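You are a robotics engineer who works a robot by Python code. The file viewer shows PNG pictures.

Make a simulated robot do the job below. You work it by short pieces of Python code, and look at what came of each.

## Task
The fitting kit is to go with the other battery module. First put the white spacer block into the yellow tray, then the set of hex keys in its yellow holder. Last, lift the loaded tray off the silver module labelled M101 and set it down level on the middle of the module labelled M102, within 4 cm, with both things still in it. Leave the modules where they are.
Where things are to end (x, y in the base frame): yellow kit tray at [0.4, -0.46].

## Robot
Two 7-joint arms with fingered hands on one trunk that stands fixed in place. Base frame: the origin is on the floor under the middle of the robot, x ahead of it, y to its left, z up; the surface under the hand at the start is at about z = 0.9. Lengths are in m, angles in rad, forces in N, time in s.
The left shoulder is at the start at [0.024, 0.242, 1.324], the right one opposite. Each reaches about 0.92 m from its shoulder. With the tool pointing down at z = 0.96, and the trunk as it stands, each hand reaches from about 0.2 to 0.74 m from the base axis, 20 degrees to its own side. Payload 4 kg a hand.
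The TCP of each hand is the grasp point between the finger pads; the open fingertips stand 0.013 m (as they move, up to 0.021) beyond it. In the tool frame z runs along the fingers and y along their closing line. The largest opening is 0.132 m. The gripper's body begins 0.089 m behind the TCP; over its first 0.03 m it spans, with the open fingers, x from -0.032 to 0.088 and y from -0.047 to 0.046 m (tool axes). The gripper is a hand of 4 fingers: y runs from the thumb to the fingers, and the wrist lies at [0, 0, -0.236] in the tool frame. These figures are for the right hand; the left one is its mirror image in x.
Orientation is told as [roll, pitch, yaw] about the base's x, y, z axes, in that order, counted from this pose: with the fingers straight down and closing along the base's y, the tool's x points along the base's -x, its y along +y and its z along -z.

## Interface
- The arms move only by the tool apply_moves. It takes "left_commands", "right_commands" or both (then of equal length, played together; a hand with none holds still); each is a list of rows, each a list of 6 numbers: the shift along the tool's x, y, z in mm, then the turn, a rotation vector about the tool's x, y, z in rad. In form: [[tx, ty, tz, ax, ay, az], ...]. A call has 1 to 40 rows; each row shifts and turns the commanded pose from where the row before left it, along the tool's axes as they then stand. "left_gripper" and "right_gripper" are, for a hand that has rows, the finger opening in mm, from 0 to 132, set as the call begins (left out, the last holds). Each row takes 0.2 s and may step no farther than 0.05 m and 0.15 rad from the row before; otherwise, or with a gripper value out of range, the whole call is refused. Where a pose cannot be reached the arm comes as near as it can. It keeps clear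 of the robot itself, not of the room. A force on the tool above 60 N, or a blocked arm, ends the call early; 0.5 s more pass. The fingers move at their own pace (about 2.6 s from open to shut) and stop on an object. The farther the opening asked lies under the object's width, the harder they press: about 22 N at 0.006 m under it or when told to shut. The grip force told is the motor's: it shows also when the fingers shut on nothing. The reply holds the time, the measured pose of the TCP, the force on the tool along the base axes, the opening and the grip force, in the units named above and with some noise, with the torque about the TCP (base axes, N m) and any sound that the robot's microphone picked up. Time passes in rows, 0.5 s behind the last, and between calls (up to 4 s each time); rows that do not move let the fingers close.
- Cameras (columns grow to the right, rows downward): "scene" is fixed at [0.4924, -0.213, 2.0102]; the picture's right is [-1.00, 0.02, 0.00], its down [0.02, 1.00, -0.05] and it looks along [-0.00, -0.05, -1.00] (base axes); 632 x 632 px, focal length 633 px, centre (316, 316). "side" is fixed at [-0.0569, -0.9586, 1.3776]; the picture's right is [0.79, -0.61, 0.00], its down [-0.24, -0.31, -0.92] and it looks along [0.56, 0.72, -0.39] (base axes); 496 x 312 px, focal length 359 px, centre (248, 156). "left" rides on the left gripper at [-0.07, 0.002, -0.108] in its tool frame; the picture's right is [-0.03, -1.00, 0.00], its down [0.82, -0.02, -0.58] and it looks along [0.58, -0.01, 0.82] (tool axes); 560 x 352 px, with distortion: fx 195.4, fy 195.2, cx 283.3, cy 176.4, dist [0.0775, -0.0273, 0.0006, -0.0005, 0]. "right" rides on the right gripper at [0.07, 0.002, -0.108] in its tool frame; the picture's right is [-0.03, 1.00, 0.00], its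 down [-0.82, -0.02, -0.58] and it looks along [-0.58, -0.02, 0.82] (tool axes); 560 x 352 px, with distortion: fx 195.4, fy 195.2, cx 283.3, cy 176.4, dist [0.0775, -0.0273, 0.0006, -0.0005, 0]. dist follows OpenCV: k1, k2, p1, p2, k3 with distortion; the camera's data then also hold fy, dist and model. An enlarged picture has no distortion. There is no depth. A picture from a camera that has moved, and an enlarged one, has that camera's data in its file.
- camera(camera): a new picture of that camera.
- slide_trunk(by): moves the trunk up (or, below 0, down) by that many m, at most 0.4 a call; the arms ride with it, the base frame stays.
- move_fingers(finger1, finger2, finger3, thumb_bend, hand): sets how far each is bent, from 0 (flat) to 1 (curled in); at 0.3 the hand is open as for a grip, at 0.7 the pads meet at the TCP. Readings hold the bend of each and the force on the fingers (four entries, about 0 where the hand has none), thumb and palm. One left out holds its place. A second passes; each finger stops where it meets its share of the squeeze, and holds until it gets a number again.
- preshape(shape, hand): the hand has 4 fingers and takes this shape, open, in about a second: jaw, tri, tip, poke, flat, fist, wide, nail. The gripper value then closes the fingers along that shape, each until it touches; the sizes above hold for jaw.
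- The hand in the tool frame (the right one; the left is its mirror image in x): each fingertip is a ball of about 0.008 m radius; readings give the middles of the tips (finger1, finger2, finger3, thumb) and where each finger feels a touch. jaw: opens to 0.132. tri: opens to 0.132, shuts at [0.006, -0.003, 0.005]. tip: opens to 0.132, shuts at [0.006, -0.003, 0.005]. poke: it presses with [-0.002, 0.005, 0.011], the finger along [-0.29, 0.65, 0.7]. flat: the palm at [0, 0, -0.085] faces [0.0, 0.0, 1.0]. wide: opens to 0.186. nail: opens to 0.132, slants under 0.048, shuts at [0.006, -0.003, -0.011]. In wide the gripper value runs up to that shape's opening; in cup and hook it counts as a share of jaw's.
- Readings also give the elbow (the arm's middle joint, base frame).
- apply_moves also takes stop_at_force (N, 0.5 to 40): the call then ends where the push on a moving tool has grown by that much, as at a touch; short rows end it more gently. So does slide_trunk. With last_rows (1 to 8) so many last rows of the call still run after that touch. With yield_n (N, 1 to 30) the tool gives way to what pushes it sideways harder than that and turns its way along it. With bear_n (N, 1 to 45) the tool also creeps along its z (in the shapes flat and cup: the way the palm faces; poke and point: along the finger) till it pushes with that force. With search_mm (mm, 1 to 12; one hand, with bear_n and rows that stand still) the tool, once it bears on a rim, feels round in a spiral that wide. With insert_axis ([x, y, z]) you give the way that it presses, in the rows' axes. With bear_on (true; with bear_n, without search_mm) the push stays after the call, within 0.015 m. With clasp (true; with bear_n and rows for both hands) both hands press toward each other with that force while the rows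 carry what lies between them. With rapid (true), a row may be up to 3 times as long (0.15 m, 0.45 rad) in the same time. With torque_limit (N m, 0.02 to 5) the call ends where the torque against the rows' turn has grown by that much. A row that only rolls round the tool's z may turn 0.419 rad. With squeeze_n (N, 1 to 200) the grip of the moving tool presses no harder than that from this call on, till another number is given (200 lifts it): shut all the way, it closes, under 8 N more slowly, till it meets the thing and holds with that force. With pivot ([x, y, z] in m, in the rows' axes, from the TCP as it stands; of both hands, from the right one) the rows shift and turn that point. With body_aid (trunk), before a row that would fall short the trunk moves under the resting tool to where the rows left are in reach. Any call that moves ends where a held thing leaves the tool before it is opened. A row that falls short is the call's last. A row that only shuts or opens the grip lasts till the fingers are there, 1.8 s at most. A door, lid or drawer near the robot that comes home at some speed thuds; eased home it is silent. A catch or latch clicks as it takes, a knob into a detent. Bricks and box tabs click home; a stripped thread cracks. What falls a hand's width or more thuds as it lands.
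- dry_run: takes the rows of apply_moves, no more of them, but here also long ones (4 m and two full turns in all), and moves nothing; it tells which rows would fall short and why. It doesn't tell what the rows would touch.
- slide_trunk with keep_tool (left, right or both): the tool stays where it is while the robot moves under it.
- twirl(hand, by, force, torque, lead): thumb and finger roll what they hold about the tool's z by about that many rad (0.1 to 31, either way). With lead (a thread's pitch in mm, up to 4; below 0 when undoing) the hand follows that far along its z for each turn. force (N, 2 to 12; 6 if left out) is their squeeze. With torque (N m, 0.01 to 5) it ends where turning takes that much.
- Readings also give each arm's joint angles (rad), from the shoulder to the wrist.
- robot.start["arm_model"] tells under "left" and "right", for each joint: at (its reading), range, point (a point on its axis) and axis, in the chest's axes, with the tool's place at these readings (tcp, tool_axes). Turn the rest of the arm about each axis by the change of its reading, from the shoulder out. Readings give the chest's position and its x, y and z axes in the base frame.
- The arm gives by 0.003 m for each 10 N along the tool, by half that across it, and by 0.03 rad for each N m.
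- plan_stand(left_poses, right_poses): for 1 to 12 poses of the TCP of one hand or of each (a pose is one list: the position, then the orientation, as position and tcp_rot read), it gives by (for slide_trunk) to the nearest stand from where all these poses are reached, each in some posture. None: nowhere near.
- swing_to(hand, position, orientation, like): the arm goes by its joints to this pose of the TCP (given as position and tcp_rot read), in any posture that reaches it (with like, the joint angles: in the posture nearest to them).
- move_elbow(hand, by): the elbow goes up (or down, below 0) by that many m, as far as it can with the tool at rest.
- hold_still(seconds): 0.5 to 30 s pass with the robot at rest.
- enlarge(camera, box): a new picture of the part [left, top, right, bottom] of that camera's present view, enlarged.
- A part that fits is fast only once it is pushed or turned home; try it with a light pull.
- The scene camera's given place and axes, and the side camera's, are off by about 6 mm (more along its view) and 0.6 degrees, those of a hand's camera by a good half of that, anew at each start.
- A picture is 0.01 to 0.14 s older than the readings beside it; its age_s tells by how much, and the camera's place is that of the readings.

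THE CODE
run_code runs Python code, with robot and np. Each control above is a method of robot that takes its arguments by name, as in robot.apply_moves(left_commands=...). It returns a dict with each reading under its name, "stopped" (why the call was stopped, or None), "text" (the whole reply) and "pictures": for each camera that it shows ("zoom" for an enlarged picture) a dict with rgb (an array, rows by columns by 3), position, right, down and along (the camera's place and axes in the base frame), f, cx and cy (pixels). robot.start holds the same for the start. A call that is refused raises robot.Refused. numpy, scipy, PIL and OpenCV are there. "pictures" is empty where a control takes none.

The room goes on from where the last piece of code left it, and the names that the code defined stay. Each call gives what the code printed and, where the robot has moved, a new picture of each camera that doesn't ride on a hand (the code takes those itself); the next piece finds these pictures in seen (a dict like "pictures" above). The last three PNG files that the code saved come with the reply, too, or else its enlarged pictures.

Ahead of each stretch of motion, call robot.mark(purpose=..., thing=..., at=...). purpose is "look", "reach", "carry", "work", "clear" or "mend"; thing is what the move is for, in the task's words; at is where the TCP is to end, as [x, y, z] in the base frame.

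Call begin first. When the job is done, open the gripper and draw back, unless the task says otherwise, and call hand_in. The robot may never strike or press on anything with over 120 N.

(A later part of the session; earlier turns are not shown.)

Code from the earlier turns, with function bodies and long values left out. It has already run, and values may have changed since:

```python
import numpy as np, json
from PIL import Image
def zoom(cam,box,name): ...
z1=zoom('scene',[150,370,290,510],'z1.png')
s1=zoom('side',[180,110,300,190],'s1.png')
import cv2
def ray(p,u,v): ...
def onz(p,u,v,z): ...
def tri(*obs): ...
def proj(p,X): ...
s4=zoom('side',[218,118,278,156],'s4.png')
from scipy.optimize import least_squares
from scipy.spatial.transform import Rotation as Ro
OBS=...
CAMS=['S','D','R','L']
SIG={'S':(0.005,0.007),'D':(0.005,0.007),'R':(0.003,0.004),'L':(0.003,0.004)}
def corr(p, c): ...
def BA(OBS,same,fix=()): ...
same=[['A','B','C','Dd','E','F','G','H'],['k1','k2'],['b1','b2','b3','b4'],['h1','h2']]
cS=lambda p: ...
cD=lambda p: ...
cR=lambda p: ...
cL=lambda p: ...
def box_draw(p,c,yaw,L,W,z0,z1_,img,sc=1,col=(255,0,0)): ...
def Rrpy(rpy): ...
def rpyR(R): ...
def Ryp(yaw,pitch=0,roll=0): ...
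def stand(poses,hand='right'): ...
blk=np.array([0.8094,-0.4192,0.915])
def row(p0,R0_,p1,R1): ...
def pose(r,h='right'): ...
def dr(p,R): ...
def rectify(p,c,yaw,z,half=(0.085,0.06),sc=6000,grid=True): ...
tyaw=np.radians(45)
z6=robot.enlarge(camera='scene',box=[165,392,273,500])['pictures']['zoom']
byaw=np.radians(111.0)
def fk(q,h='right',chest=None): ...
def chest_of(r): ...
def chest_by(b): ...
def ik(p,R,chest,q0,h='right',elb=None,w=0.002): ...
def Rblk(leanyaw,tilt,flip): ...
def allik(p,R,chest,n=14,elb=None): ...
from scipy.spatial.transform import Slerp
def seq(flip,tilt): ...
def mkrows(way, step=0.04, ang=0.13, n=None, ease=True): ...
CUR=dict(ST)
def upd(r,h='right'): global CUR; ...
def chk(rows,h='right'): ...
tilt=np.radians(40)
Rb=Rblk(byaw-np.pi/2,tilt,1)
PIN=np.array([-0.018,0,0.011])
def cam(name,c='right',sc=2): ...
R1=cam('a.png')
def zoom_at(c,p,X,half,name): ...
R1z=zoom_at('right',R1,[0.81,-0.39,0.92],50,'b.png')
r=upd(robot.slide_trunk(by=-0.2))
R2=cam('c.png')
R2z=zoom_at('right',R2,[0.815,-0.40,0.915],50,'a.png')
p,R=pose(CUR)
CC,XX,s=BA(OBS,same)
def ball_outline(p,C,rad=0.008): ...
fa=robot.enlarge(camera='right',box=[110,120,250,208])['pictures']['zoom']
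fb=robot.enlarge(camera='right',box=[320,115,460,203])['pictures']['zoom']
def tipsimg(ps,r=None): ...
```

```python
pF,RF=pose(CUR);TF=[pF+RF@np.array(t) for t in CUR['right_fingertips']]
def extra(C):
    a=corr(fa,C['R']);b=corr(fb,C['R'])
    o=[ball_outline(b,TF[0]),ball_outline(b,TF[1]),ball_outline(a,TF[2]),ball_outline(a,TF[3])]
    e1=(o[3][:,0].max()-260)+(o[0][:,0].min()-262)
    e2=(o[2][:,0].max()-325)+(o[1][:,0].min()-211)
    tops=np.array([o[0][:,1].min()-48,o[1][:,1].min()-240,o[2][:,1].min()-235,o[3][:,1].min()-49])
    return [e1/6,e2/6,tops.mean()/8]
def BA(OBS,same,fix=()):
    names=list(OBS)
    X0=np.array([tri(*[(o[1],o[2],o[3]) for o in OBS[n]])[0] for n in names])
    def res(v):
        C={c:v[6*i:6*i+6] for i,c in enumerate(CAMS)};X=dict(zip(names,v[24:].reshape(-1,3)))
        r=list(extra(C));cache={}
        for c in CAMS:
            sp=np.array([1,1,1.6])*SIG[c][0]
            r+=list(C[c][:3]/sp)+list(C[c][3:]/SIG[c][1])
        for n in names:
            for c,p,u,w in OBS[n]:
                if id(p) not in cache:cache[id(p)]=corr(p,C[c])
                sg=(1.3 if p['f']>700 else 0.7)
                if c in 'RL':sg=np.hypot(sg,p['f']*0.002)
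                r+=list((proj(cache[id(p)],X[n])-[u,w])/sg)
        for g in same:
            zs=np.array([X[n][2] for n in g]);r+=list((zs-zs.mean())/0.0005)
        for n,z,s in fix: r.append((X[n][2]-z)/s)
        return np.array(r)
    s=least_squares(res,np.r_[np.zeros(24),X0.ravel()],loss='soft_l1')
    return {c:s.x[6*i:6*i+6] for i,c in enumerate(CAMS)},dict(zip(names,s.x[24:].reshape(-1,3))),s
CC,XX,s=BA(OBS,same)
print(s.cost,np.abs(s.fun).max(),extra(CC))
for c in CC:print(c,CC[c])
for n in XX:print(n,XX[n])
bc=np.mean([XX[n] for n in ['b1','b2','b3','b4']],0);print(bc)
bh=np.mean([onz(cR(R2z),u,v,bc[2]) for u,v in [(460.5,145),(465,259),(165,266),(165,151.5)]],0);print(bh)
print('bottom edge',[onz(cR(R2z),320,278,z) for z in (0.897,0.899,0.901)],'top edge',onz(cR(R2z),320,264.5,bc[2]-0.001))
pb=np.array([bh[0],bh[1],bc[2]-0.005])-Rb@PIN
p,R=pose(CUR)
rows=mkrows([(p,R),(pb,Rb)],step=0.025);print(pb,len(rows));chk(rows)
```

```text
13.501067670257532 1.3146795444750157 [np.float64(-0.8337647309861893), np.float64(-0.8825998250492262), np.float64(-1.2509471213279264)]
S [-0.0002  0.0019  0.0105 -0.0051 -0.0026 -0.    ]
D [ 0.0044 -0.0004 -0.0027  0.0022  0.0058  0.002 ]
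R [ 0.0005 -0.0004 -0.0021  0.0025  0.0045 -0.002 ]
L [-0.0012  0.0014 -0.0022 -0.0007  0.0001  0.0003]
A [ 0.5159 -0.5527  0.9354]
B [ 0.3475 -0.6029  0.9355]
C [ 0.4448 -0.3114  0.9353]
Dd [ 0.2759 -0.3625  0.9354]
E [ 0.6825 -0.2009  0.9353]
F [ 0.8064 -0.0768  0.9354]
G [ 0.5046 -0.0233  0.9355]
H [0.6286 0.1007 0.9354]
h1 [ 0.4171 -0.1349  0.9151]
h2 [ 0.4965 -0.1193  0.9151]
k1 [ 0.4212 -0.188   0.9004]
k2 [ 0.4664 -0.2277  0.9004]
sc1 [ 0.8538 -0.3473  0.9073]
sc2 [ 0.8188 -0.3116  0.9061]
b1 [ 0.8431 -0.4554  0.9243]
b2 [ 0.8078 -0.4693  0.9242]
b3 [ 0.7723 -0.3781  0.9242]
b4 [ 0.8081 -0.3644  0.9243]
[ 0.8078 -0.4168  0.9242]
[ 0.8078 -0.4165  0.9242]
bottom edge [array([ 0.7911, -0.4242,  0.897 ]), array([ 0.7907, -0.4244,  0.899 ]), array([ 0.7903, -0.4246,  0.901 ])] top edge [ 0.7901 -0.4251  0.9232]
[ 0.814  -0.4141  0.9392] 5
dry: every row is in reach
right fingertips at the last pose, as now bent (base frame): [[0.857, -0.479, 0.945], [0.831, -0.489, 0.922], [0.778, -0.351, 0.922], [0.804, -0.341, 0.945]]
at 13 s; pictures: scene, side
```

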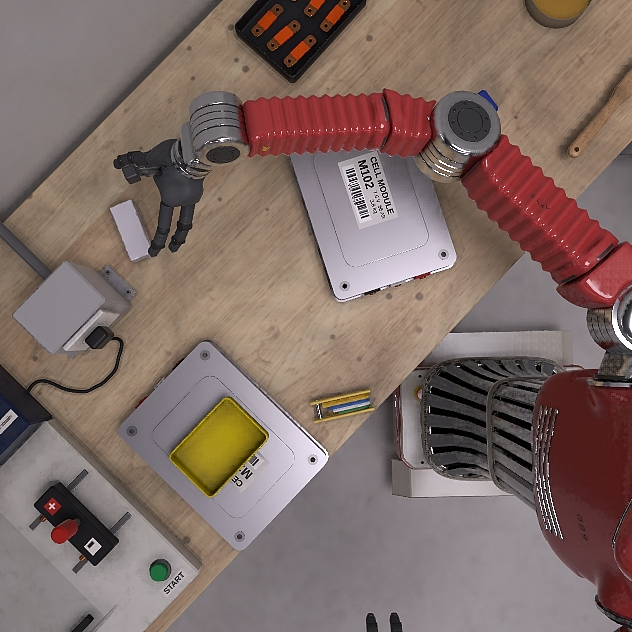

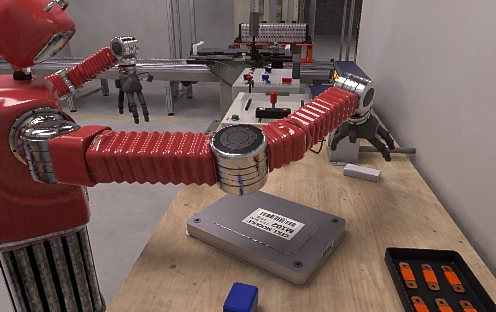

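```python
pb=np.array([bh[0],bh[1],0.918])-Rb@PIN
rows=mkrows([(p,R),(pb,Rb)],step=0.025)
robot.mark(purpose='reach',thing='white spacer block',at=pb.tolist())
r=upd(robot.apply_moves(right_commands=rows,right_gripper=120))
def tipsW(r=None):
    r=r or CUR;p,R=pose(r);return np.array([p+R@np.array(t) for t in r['right_fingertips']])
print(tipsW())
R3=cam('a.png')
Image.fromarray(rectify(cR(R3),bh,byaw,0.9242,half=(0.085,0.05))).save('b.png')
sz=robot.enlarge(camera='side',box=[325,140,405,195])['pictures']['zoom']
Image.fromarray(sz['rgb']).resize((992,624),Image.LANCZOS).save('c.png')
```

```text
stopped: None t 15.0
   position [0.8141, -0.4148, 0.9369]
   tcp_rot [-0.003, 0.695, -2.779]
   ft_force [0.7, -0.7, 0.1]
   torque [-0.02, -0.01, 0.0]
   gripper_width 0.1183
   gripper_force 0.0
   finger forces [0.1, 0.0, 0.0, 0.0, 0.0, 0.0]
   fingertips [[0.0178, 0.0677, 0.005], [-0.0178, 0.0676, 0.0053], [-0.0178, -0.0677, 0.0042], [0.0179, -0.0681, 0.0044]]
   joint angles [1.581, 0.651, -1.262, 0.653, -1.527, 1.016, -2.026]
   elbow [0.3447, -0.4331, 1.0994]
  * right joints allow a turn about the tool's z of [5.061, -0.873]
[[ 0.854  -0.4721  0.9443]
 [ 0.8286 -0.4816  0.9213]
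 [ 0.7797 -0.3554  0.9224]
 [ 0.8053 -0.3453  0.9451]]
at 15 s; pictures: scene, side, a.png, b.png, c.png
```

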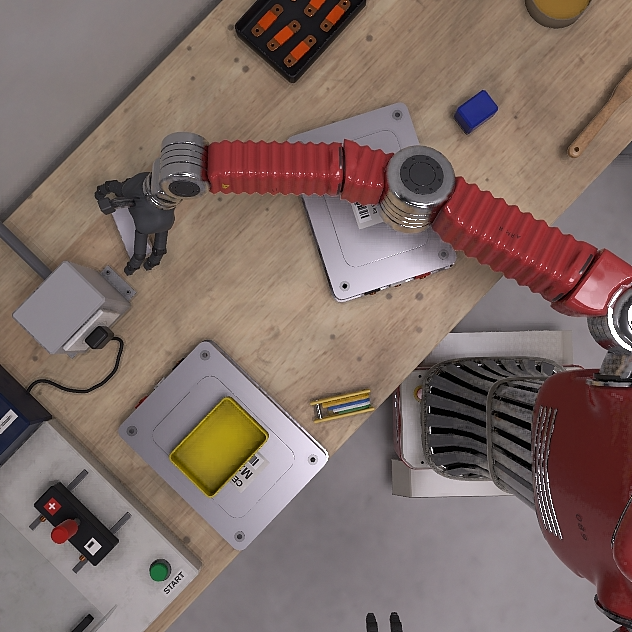

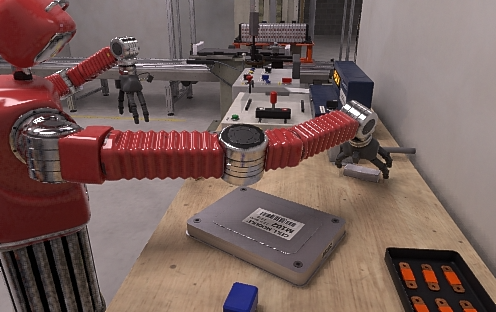

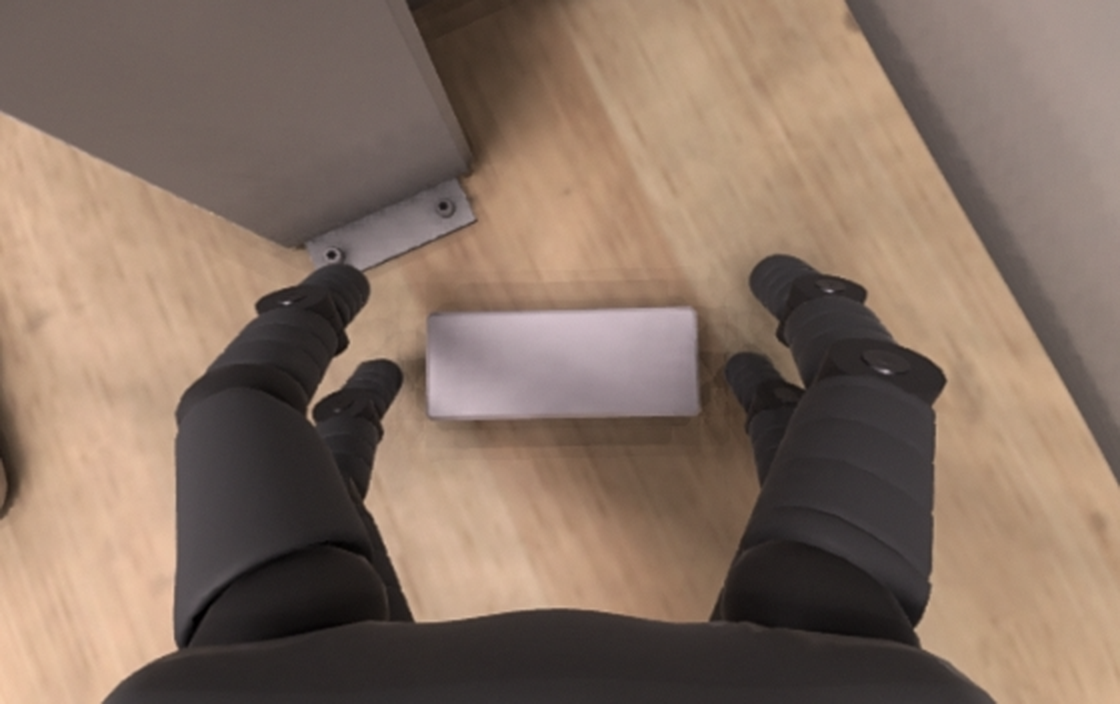

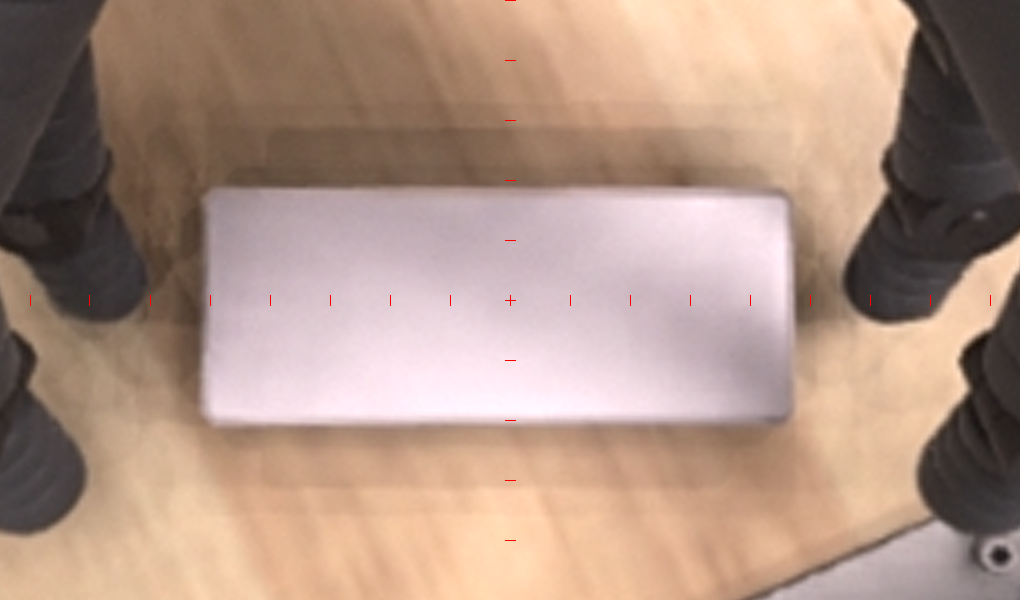

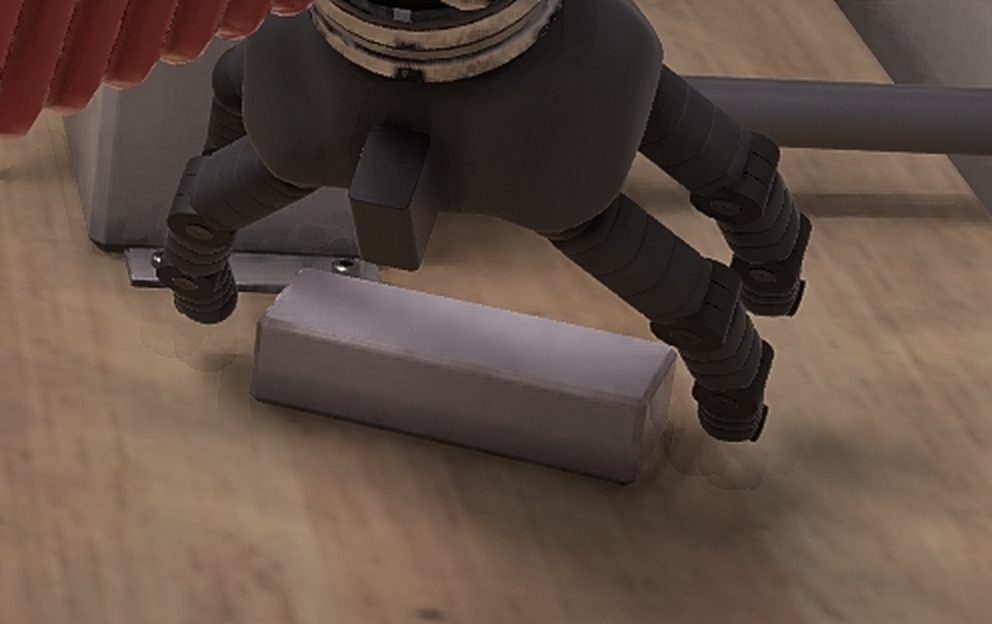

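```python
p,R=pose(CUR)
PIN=np.array([-0.0178,0,0.005])
pb=np.array([0.8092,-0.4180,0.9175])-Rb@PIN
robot.mark(purpose='reach',thing='white spacer block',at=pb.tolist())
r=robot.apply_moves(right_commands=[row(p,R,pb,Rb)]);CUR.update(r);print(tipsW())
r=upd(robot.apply_moves(right_commands=[[0]*6]*3,right_gripper=88,squeeze_n=18));print(tipsW())
print(r['text'])
R4=cam('a.png')
sz=robot.enlarge(camera='side',box=[325,140,405,195])['pictures']['zoom']
Image.fromarray(sz['rgb']).resize((992,624),Image.LANCZOS).save('c.png')
```

```text
[[ 0.8591 -0.4729  0.941 ]
 [ 0.8338 -0.4824  0.9178]
 [ 0.7851 -0.3562  0.9184]
 [ 0.8105 -0.3461  0.9413]]
stopped: None t 17.8
   position [0.8196, -0.4159, 0.9305]
   tcp_rot [0.002, 0.701, -2.777]
   ft_force [-1.3, 0.1, -1.6]
   torque [0.01, 0.01, -0.02]
   gripper_width 0.0903
   gripper_force 0.1
   finger forces [0.1, 4.4, 4.5, 0.0, 0.0, 0.0]
   fingertips [[0.0182, 0.0511, 0.0063], [-0.0178, 0.0567, 0.004], [-0.0184, -0.0561, 0.0043], [0.0183, -0.0518, 0.0046]]
   joint angles [1.576, 0.634, -1.257, 0.62, -1.522, 1.004, -2.053]
   elbow [0.3492, -0.4275, 1.0988]
  * left_mean force [0.01, -0.08, -0.04]
  * right_mean force [-0.12, 0.1, -0.34]
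  * right_touch [None, [-0.0179, 0.0499, 0.0036], [-0.0176, -0.0502, 0.0041], None]
  * right joints allow a turn about the tool's z of [5.061, -0.873]
[[ 0.8546 -0.4573  0.9375]
 [ 0.8295 -0.4728  0.916 ]
 [ 0.7891 -0.3675  0.9153]
 [ 0.817  -0.3614  0.9387]]
t: 17.8
left_position: [0.4, 0.2899, 1.0017]
left_tcp_rot: [0.001, 0.001, 0.0]
left_ft_force: [0.2, -0.2, -0.3]
left_mean force: [0.01, -0.08, -0.04]
left_torque: [0.02, 0.01, 0.03]
left_gripper_width: 0.1317
left_gripper_force: 0.2
left_shape: jaw
left_bend: [0.3, 0.3, 0.3, 0.3]
left_finger forces: [0.0, 0.0, 0.0, 0.0, 0.0, 0.0]
left_fingertips: [[-0.0178, 0.0738, 0.0048], [0.0175, 0.074, 0.0055], [0.018, -0.0738, 0.0052], [-0.0181, -0.0736, 0.0048]]
left_joint angles: [1.459, 1.061, -0.916, 2.169, -1.393, 2.011, -0.456]
left_elbow: [0.2428, 0.5393, 1.0948]
right_position: [0.8196, -0.4159, 0.9305]
right_tcp_rot: [0.002, 0.701, -2.777]
right_ft_force: [-1.3, 0.1, -1.6]
right_mean force: [-0.12, 0.1, -0.34]
right_torque: [0.01, 0.01, -0.02]
right_gripper_width: 0.0903
right_gripper_force: 0.1
right_shape: jaw
right_bend: [0.44, 0.41, 0.41, 0.43]
right_finger forces: [0.1, 4.4, 4.5, 0.0, 0.0, 0.0]
right_fingertips: [[0.0182, 0.0511, 0.0063], [-0.0178, 0.0567, 0.004], [-0.0184, -0.0561, 0.0043], [0.0183, -0.0518, 0.0046]]
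right_touch: [-, [-0.0179, 0.0499, 0.0036], [-0.0176, -0.0502, 0.0041], -]
right_joint angles: [1.576, 0.634, -1.257, 0.62, -1.522, 1.004, -2.053]
right_elbow: [0.3492, -0.4275, 1.0988]
right joints allow a turn about the tool's z of: [5.061, -0.873]
trunk travel left (down, up): [-0.35, 0.405]
chest position: [0.0293, 0.0008, 1.1216]
chest axes: [[0.9937, 0.0, -0.1123], [0.0, 1.0, 0.0001], [0.1123, -0.0001, 0.9937]]
at 18 s; pictures: scene, side, a.png, c.png
```

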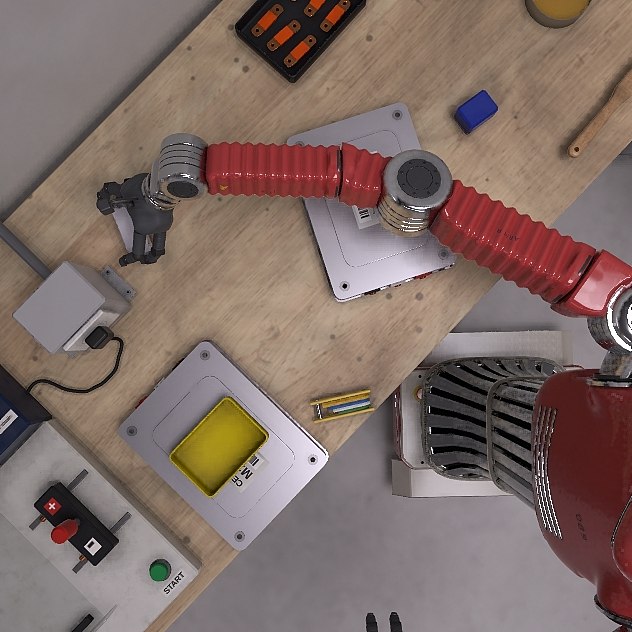

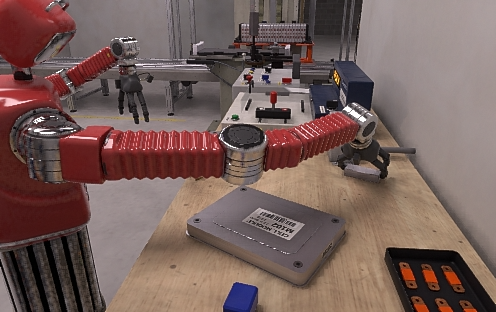

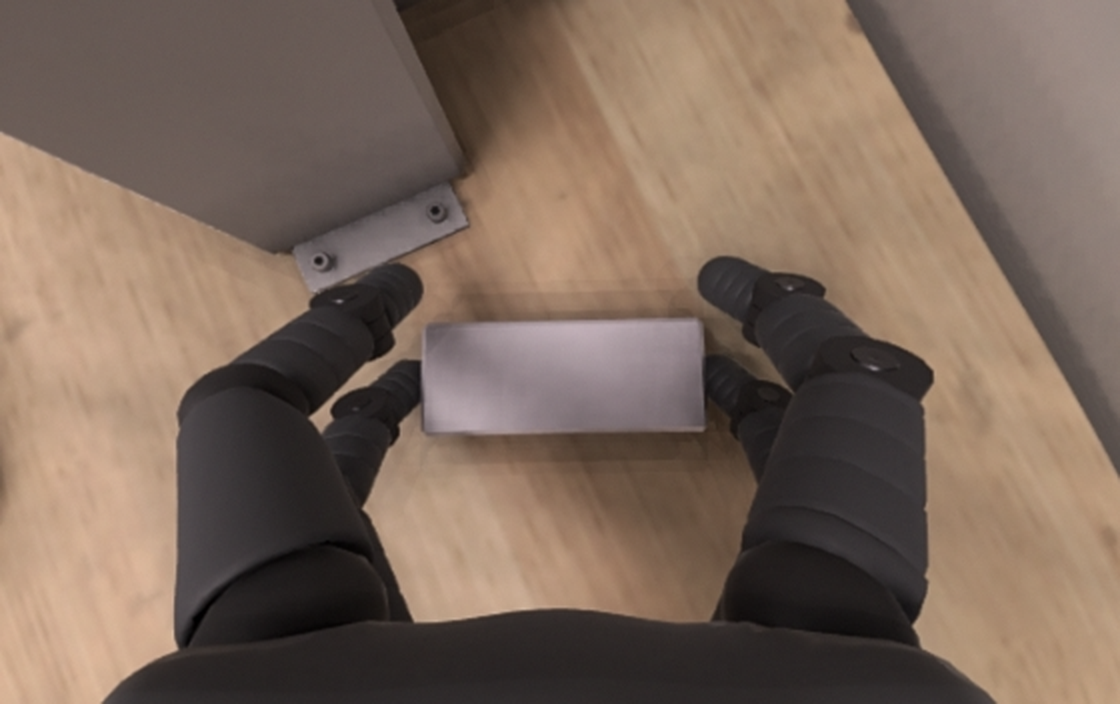

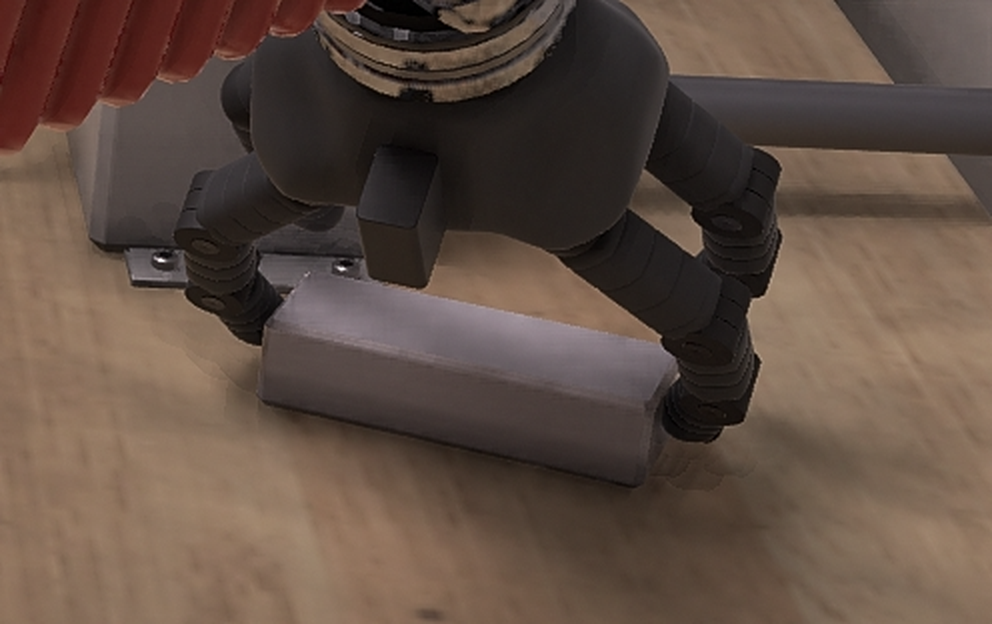

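```python
def from_rect(p_old,p_new,X):
    u,v=proj(p_old,X);return u,v
# tray centre / rim height with the new fit
print('rim near',[onz(cD(s4),215,193,z) for z in (0.96,0.963,0.966)],'bottom near',onz(cD(s4),215,257,0.9345))
print(tri((cS(z1),345,127),(cD(s1),320,123)),tri((cS(z1),530,305),(cD(s1),207,119)),tri((cS(z1),272,572),(cD(s1),227,70)),tri((cS(z1),90,395),(cD(s1),332,73)))
tray=np.array([0.6575,-0.0505])
Image.fromarray(rectify(cS(z6),tray,tyaw,0.963)).save('a.png')
ta=np.array([np.cos(tyaw),np.sin(tyaw),0]);tb=np.array([-ta[1],ta[0],0])
Rp=Rblk(tyaw-np.pi/2,tilt,1)
PIN=np.array([-0.018,0,0.0042])
pinT=np.r_[tray,0]-0.0245*tb
pA=pinT+[0,0,1.0]-Rp@PIN
p,R=pose(CUR)
def mixR(a,b,t):return Slerp([0,1],Ro.from_matrix([a,b]))(t).as_matrix()
way=[(p,R),(p+[-0.012,-0.003,0.025],Rb),(np.array([0.745,-0.40,1.005]),mixR(Rb,Rp,0.12)),(np.array([0.675,-0.26,1.035]),mixR(Rb,Rp,0.55)),(np.array([0.675,-0.13,1.035]),mixR(Rb,Rp,0.92)),(pA,Rp)]
rows=mkrows(way,step=0.032,ang=0.1);print(len(rows),pA);chk(rows)
chk(rows+[row(pA,Rp,pA-[0,0,0.035],Rp)])
```

```text
rim near [array([ 0.6184, -0.0892,  0.96  ]), array([ 0.6136, -0.0955,  0.963 ]), array([ 0.6088, -0.1018,  0.966 ])] bottom near [ 0.6152 -0.0933  0.9345]
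(array([ 0.6437, -0.131 ,  0.9663]), [0.0013, 0.0013]) (array([ 0.5773, -0.0652,  0.9659]), [0.0, 0.0]) (array([0.6698, 0.029 , 0.9648]), [0.002, 0.002]) (array([ 0.7366, -0.0371,  0.9654]), [0.001, 0.001])
16 [ 0.6827 -0.0757  1.0148]
dry: every row is in reach
right fingertips at the last pose, as now bent (base frame): [[0.657, -0.124, 1.022], [0.633, -0.107, 1.001], [0.712, -0.028, 1.001], [0.729, -0.05, 1.023]]
dry: every row is in reach
right fingertips at the last pose, as now bent (base frame): [[0.657, -0.124, 0.987], [0.633, -0.107, 0.966], [0.712, -0.028, 0.966], [0.729, -0.051, 0.988]]
at 18 s; pictures: scene, side, a.png
```

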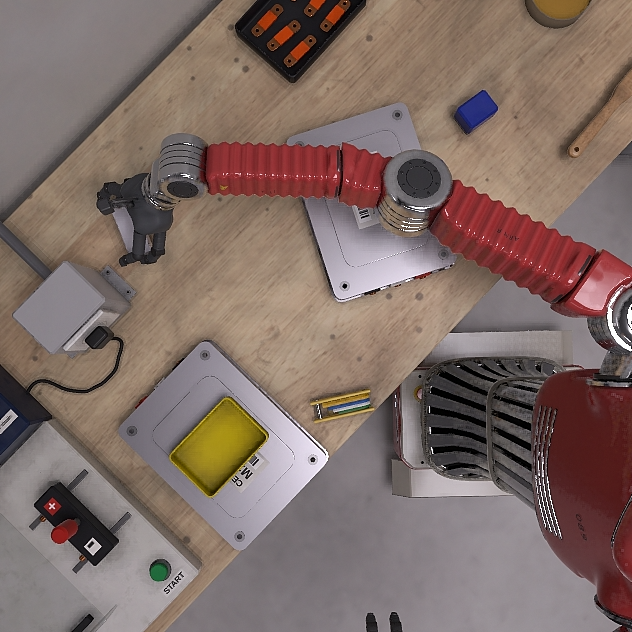

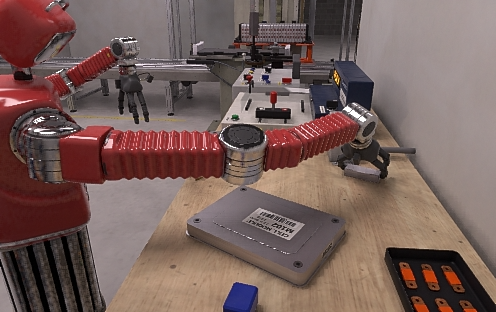

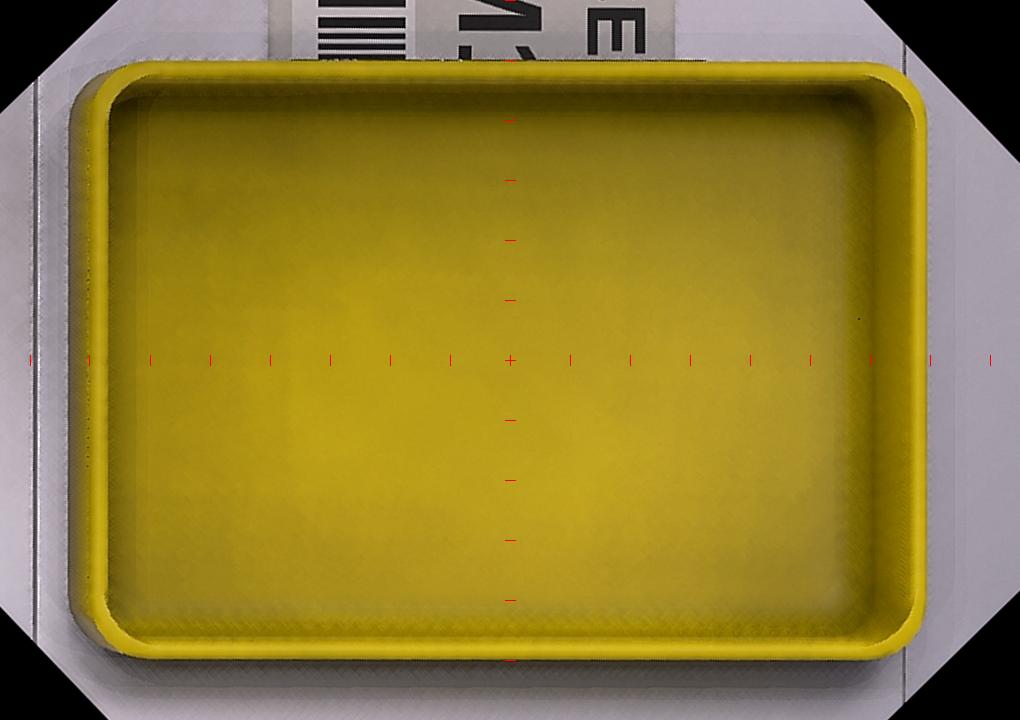

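```python
robot.mark(purpose='carry',thing='white spacer block',at=(pA-[0,0,0.034]).tolist())
r=upd(robot.apply_moves(right_commands=rows));print(tipsW())
R5=cam('a.png')
Image.fromarray(rectify(cR(R5),tray,tyaw,0.963,half=(0.09,0.065),sc=5000)).save('b.png')
sz=robot.enlarge(camera='side',box=[205,100,290,155])['pictures']['zoom']
Image.fromarray(sz['rgb']).resize((992,624),Image.LANCZOS).save('c.png')
```

```text
stopped: None t 21.5
   position [0.6823, -0.0762, 1.0133]
   tcp_rot [0.004, 0.702, 2.363]
   ft_force [0.4, -0.5, -1.3]
   torque [-0.01, 0.01, 0.0]
   gripper_width 0.0903
   gripper_force 0.0
   finger forces [0.0, 14.9, 14.9, 0.0, 0.0, 0.0]
   fingertips [[0.0182, 0.0511, 0.0063], [-0.0178, 0.0546, 0.0049], [-0.0177, -0.055, 0.0048], [0.0183, -0.0518, 0.0046]]
   joint angles [1.854, 0.096, -1.6, 1.203, -2.093, 1.815, 0.215]
   elbow [0.3994, -0.2472, 1.1788]
  * right_touch [None, [-0.0186, 0.0499, 0.0053], [-0.0185, -0.0504, 0.0057], None]
  * right joints allow a turn about the tool's z of [2.967, -3.316]
[[ 0.6591 -0.1251  1.0204]
 [ 0.6364 -0.1077  0.9982]
 [ 0.7136 -0.0298  0.998 ]
 [ 0.7308 -0.0513  1.0214]]
at 22 s; pictures: scene, side, a.png, b.png, c.png
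```

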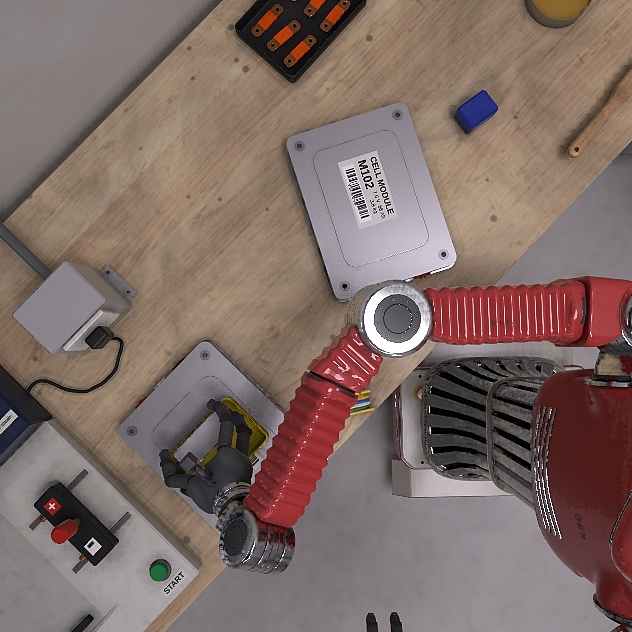

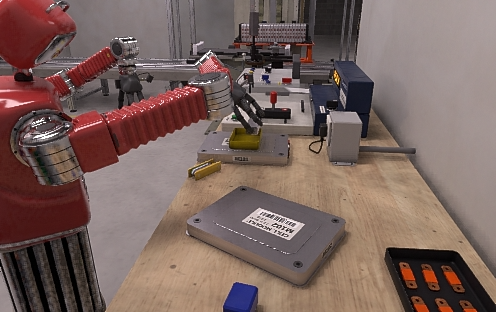

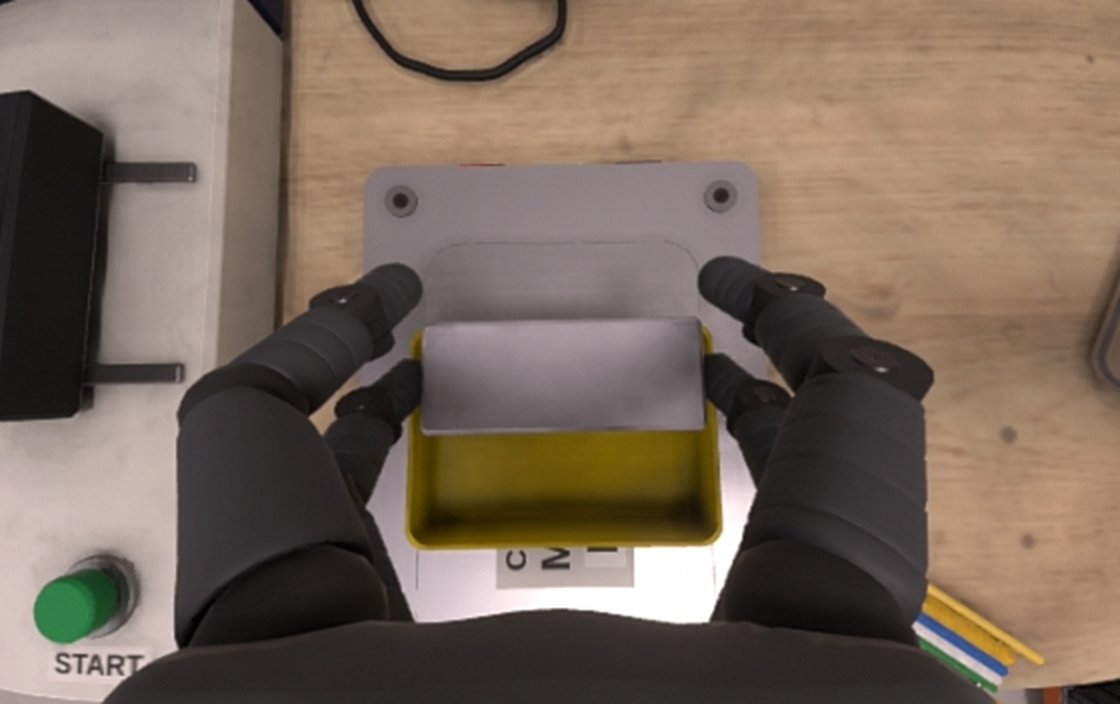

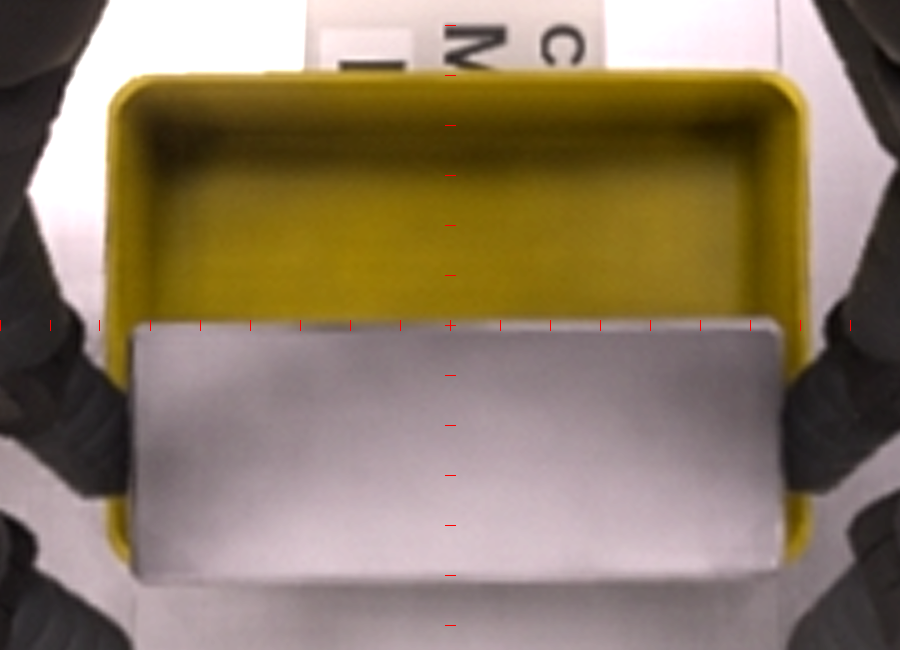

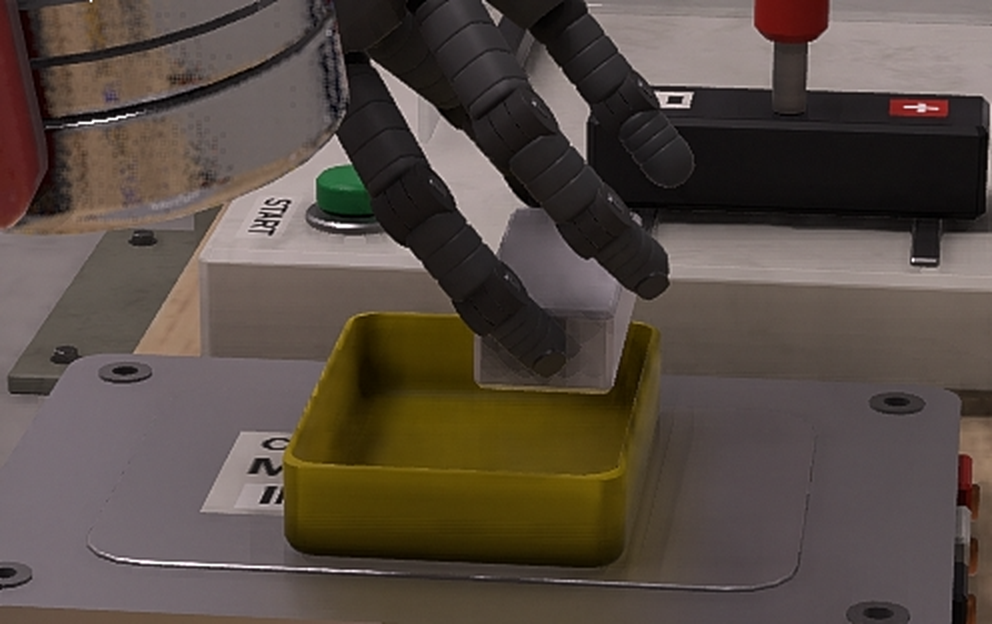

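```python
R5z=zoom_at('right',R5,[0.66,-0.055,0.975],70,None)
Image.fromarray(rectify(cR(R5z),tray,tyaw,1.005,half=(0.09,0.065),sc=5000)).save('a.png')
Image.fromarray(rectify(cR(R5z),tray,tyaw,0.963,half=(0.09,0.065),sc=5000)).save('b.png')
def onplane(p,u,v,P0,n):
    o,d=ray(p,u,v);return o+d*((P0-o)@n)/(d@n)
T3=np.r_[tray,0]
def tc(X):return np.array([(X-T3)@ta,(X-T3)@tb,X[2]])
for nm,(u,v),a in [('blk br',(614,388),-0.0485),('blk bl',(476,383),-0.0485),('blk tr',(613,316),-0.0485),('rim r',(626,470),-0.062),('rim l',(285,456),-0.062),('rim near',(450,470),-0.069),('bottom near',(450,561),-0.069),('rim far r',(660,332),0.063)]:
    print(nm,tc(onplane(cD(sz),u/2,v/2,T3+a*ta,ta)))
print([tc(x) for x in tipsW()])
```

```text
blk br [-0.0485 -0.0447  0.985 ]
blk bl [-0.0485 -0.0048  0.9848]
blk tr [-0.0485 -0.0442  1.0067]
rim r [-0.062  -0.0496  0.9652]
rim l [-0.062   0.049   0.9651]
rim near [-0.069   0.0002  0.9656]
bottom near [-0.069   0.0003  0.9375]
rim far r [ 0.063  -0.0492  0.9643]
[array([-0.0516, -0.0539,  1.0204]), array([-0.0553, -0.0255,  0.9982]), array([ 0.0543, -0.0251,  0.998 ]), array([ 0.0513, -0.0524,  1.0214])]
at 22 s; pictures: a.png, b.png
```

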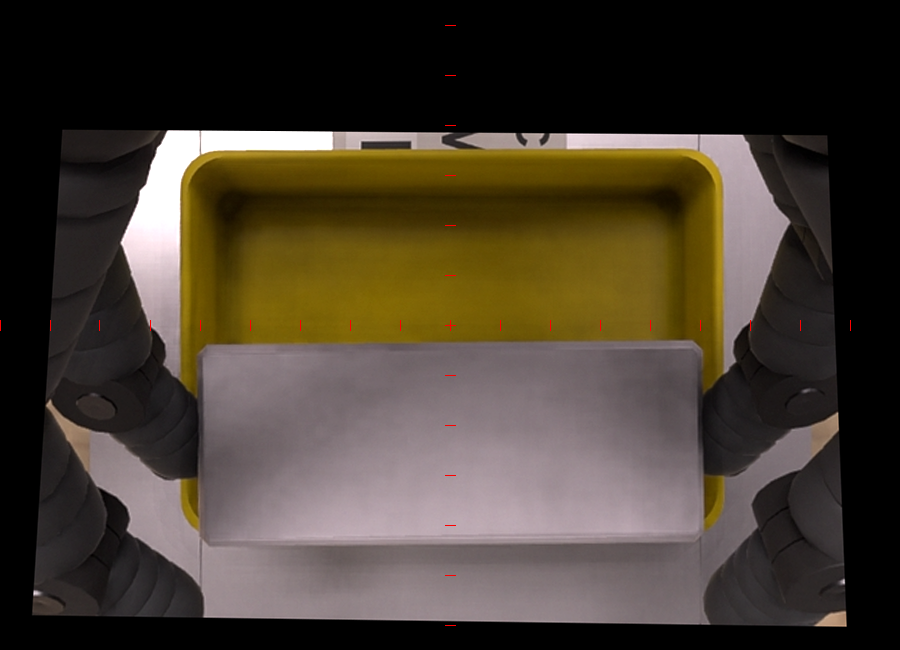

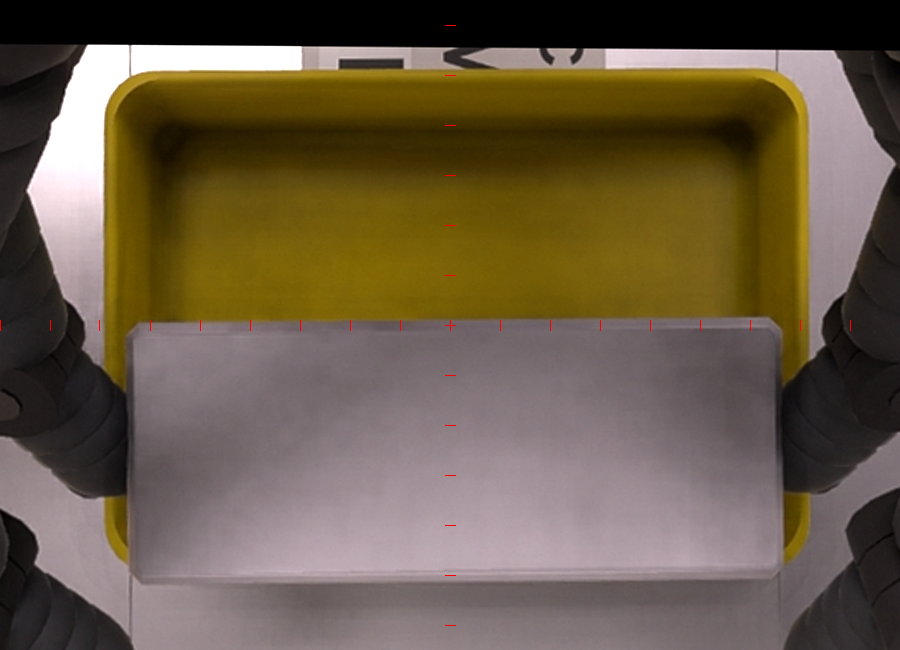

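```python
def wrows(R,steps):return [list(map(float,np.r_[R.T@(np.array(s)*1000),0,0,0])) for s in steps]
p,R=pose(CUR)
dz=[5,5,5,5,4,3,2,2]
steps=[np.array([0,0,-d/1000])+(0.0005*ta if i<2 else 0) for i,d in enumerate(dz)]
robot.mark(purpose='carry',thing='white spacer block',at=(p+np.sum(steps,0)).tolist())
r=upd(robot.apply_moves(right_commands=wrows(R,steps),stop_at_force=3));print([tc(x) for x in tipsW()])
R6=cam('a.png')
sz=robot.enlarge(camera='side',box=[215,108,285,152])['pictures']['zoom']
Image.fromarray(sz['rgb']).resize((992,624),Image.LANCZOS).save('c.png')
z=zoom('scene',[155,385,280,510],'b.png')
```

```text
stopped: None t 23.7
   position [0.6819, -0.0744, 0.9837]
   tcp_rot [0.003, 0.702, 2.363]
   ft_force [0.4, 0.1, -1.7]
   torque [0.01, -0.02, 0.02]
   gripper_width 0.0902
   gripper_force 0.0
   finger forces [0.1, 20.4, 20.3, 0.0, 0.0, 0.1]
   fingertips [[0.0187, 0.0521, 0.0064], [-0.0178, 0.0546, 0.0049], [-0.0177, -0.055, 0.0048], [0.0183, -0.0518, 0.0046]]
   joint angles [1.812, 0.098, -1.623, 1.218, -2.115, 1.785, 0.246]
   elbow [0.4032, -0.2477, 1.1576]
  * right_touch [None, [-0.0177, 0.05, 0.0055], [-0.0181, -0.05, 0.0054], None]
  * right joints allow a turn about the tool's z of [2.967, -3.316]
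[array([-0.0516, -0.0528,  0.991 ]), array([-0.0543, -0.024 ,  0.9686]), array([ 0.0553, -0.0235,  0.9685]), array([ 0.0523, -0.0508,  0.9919])]
b.png (632, 632, 3) {'position': array([ 0.4924, -0.213 ,  2.0102]), 'right': array([-0.9997,  0.0224,  0.    ]), 'down': array([ 0.0223,  0.9984, -0.0522]), 'along': array([-0.0012, -0.0522, -0.9986]), 'f': 3201.2, 'cx': 814.0, 'cy': -348.9, 'age_s': 0.046}
at 24 s; pictures: scene, side, a.png, c.png, b.png
```

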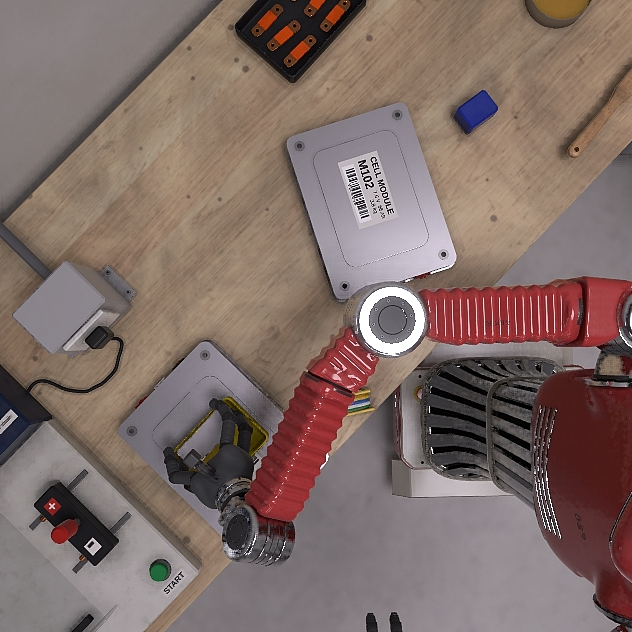

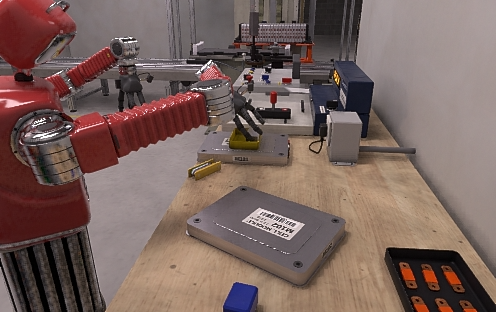

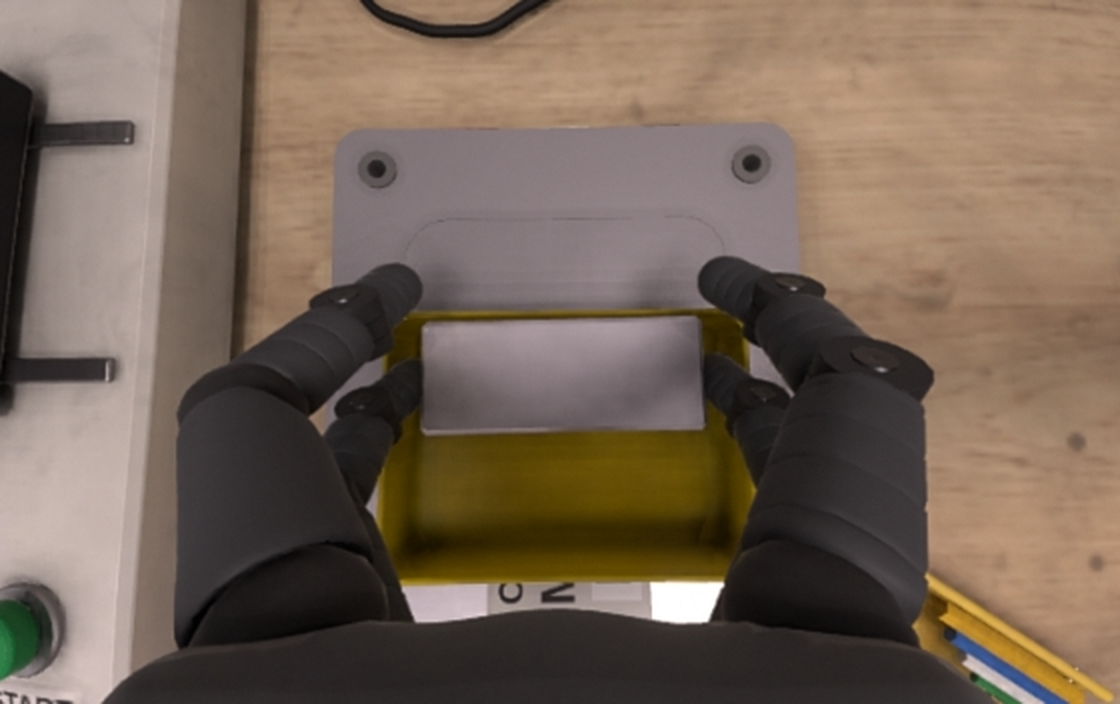

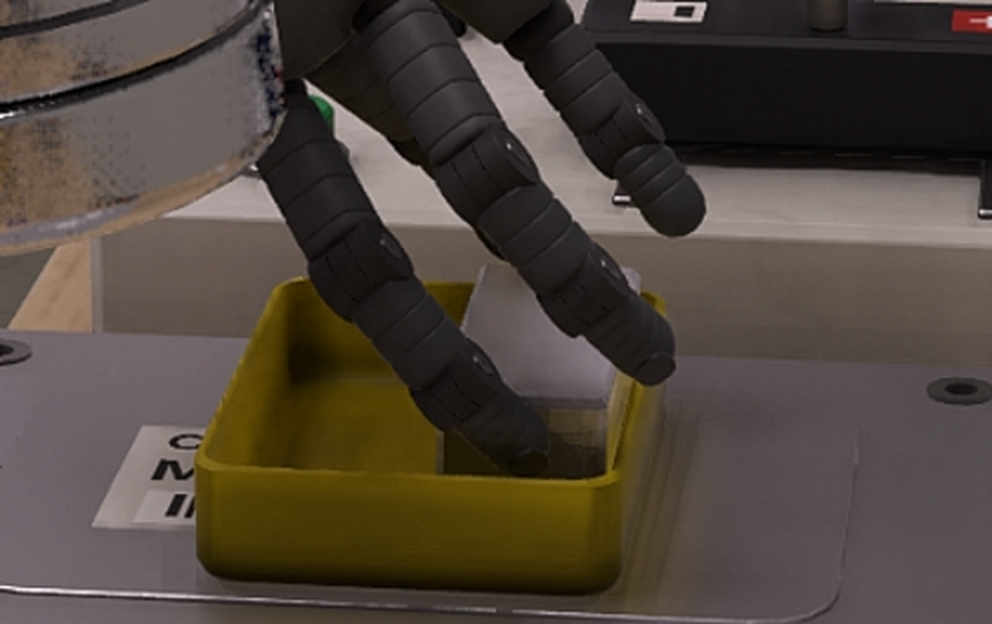

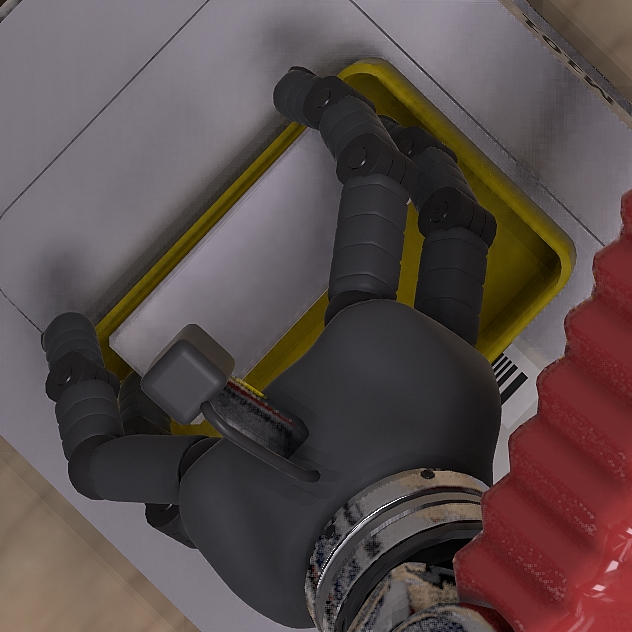

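```python
p,R=pose(CUR)
steps=[np.array([0,0,-0.0015])-0.001*tb,np.array([0,0,-0.001])-0.0007*tb]
robot.mark(purpose='carry',thing='white spacer block',at=(p+np.sum(steps,0)).tolist())
r=robot.apply_moves(right_commands=wrows(R,steps),stop_at_force=3);CUR.update(r);print(r['stopped'],r['right_ft_force'],[tc(x) for x in tipsW()])
p,R=pose(CUR)
robot.mark(purpose='clear',thing='white spacer block',at=(p+[0,0,0.002]).tolist())
r=upd(robot.apply_moves(right_commands=wrows(R,[[0,0,0.0005],[0,0,0.0015]]),right_gripper=104));print([tc(x) for x in tipsW()])
R7=cam('a.png')
sz=robot.enlarge(camera='side',box=[215,108,285,152])['pictures']['zoom']
Image.fromarray(sz['rgb']).resize((992,624),Image.LANCZOS).save('c.png')
```

```text
None [0.3, 0.2, -1.2] [array([-0.0504, -0.0546,  0.989 ]), array([-0.0531, -0.0258,  0.9666]), array([ 0.0565, -0.0252,  0.9665]), array([ 0.0535, -0.0526,  0.9899])]
stopped: None t 26.0
   position [0.6834, -0.0749, 0.984]
   tcp_rot [0.003, 0.702, 2.365]
   ft_force [-0.3, -0.7, -1.4]
   torque [-0.03, -0.01, 0.0]
   gripper_width 0.101
   gripper_force 0.0
   finger forces [0.0, 12.6, 12.6, 0.1, 0.0, 0.1]
   fingertips [[0.018, 0.0604, 0.0046], [-0.018, 0.055, 0.006], [-0.0179, -0.0553, 0.0064], [0.0186, -0.0601, 0.0051]]
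   joint angles [1.81, 0.101, -1.625, 1.215, -2.117, 1.78, 0.243]
   elbow [0.4013, -0.2464, 1.1617]
  * right_touch [None, [-0.0185, 0.05, 0.0064], [-0.0176, -0.0498, 0.0059], None]
  * right joints allow a turn about the tool's z of [2.967, -3.316]
[array([-0.0592, -0.0527,  0.9922]), array([-0.054 , -0.0261,  0.9679]), array([ 0.0563, -0.0257,  0.9674]), array([ 0.0613, -0.0526,  0.992 ])]
at 26 s; pictures: scene, side, a.png, c.png
```

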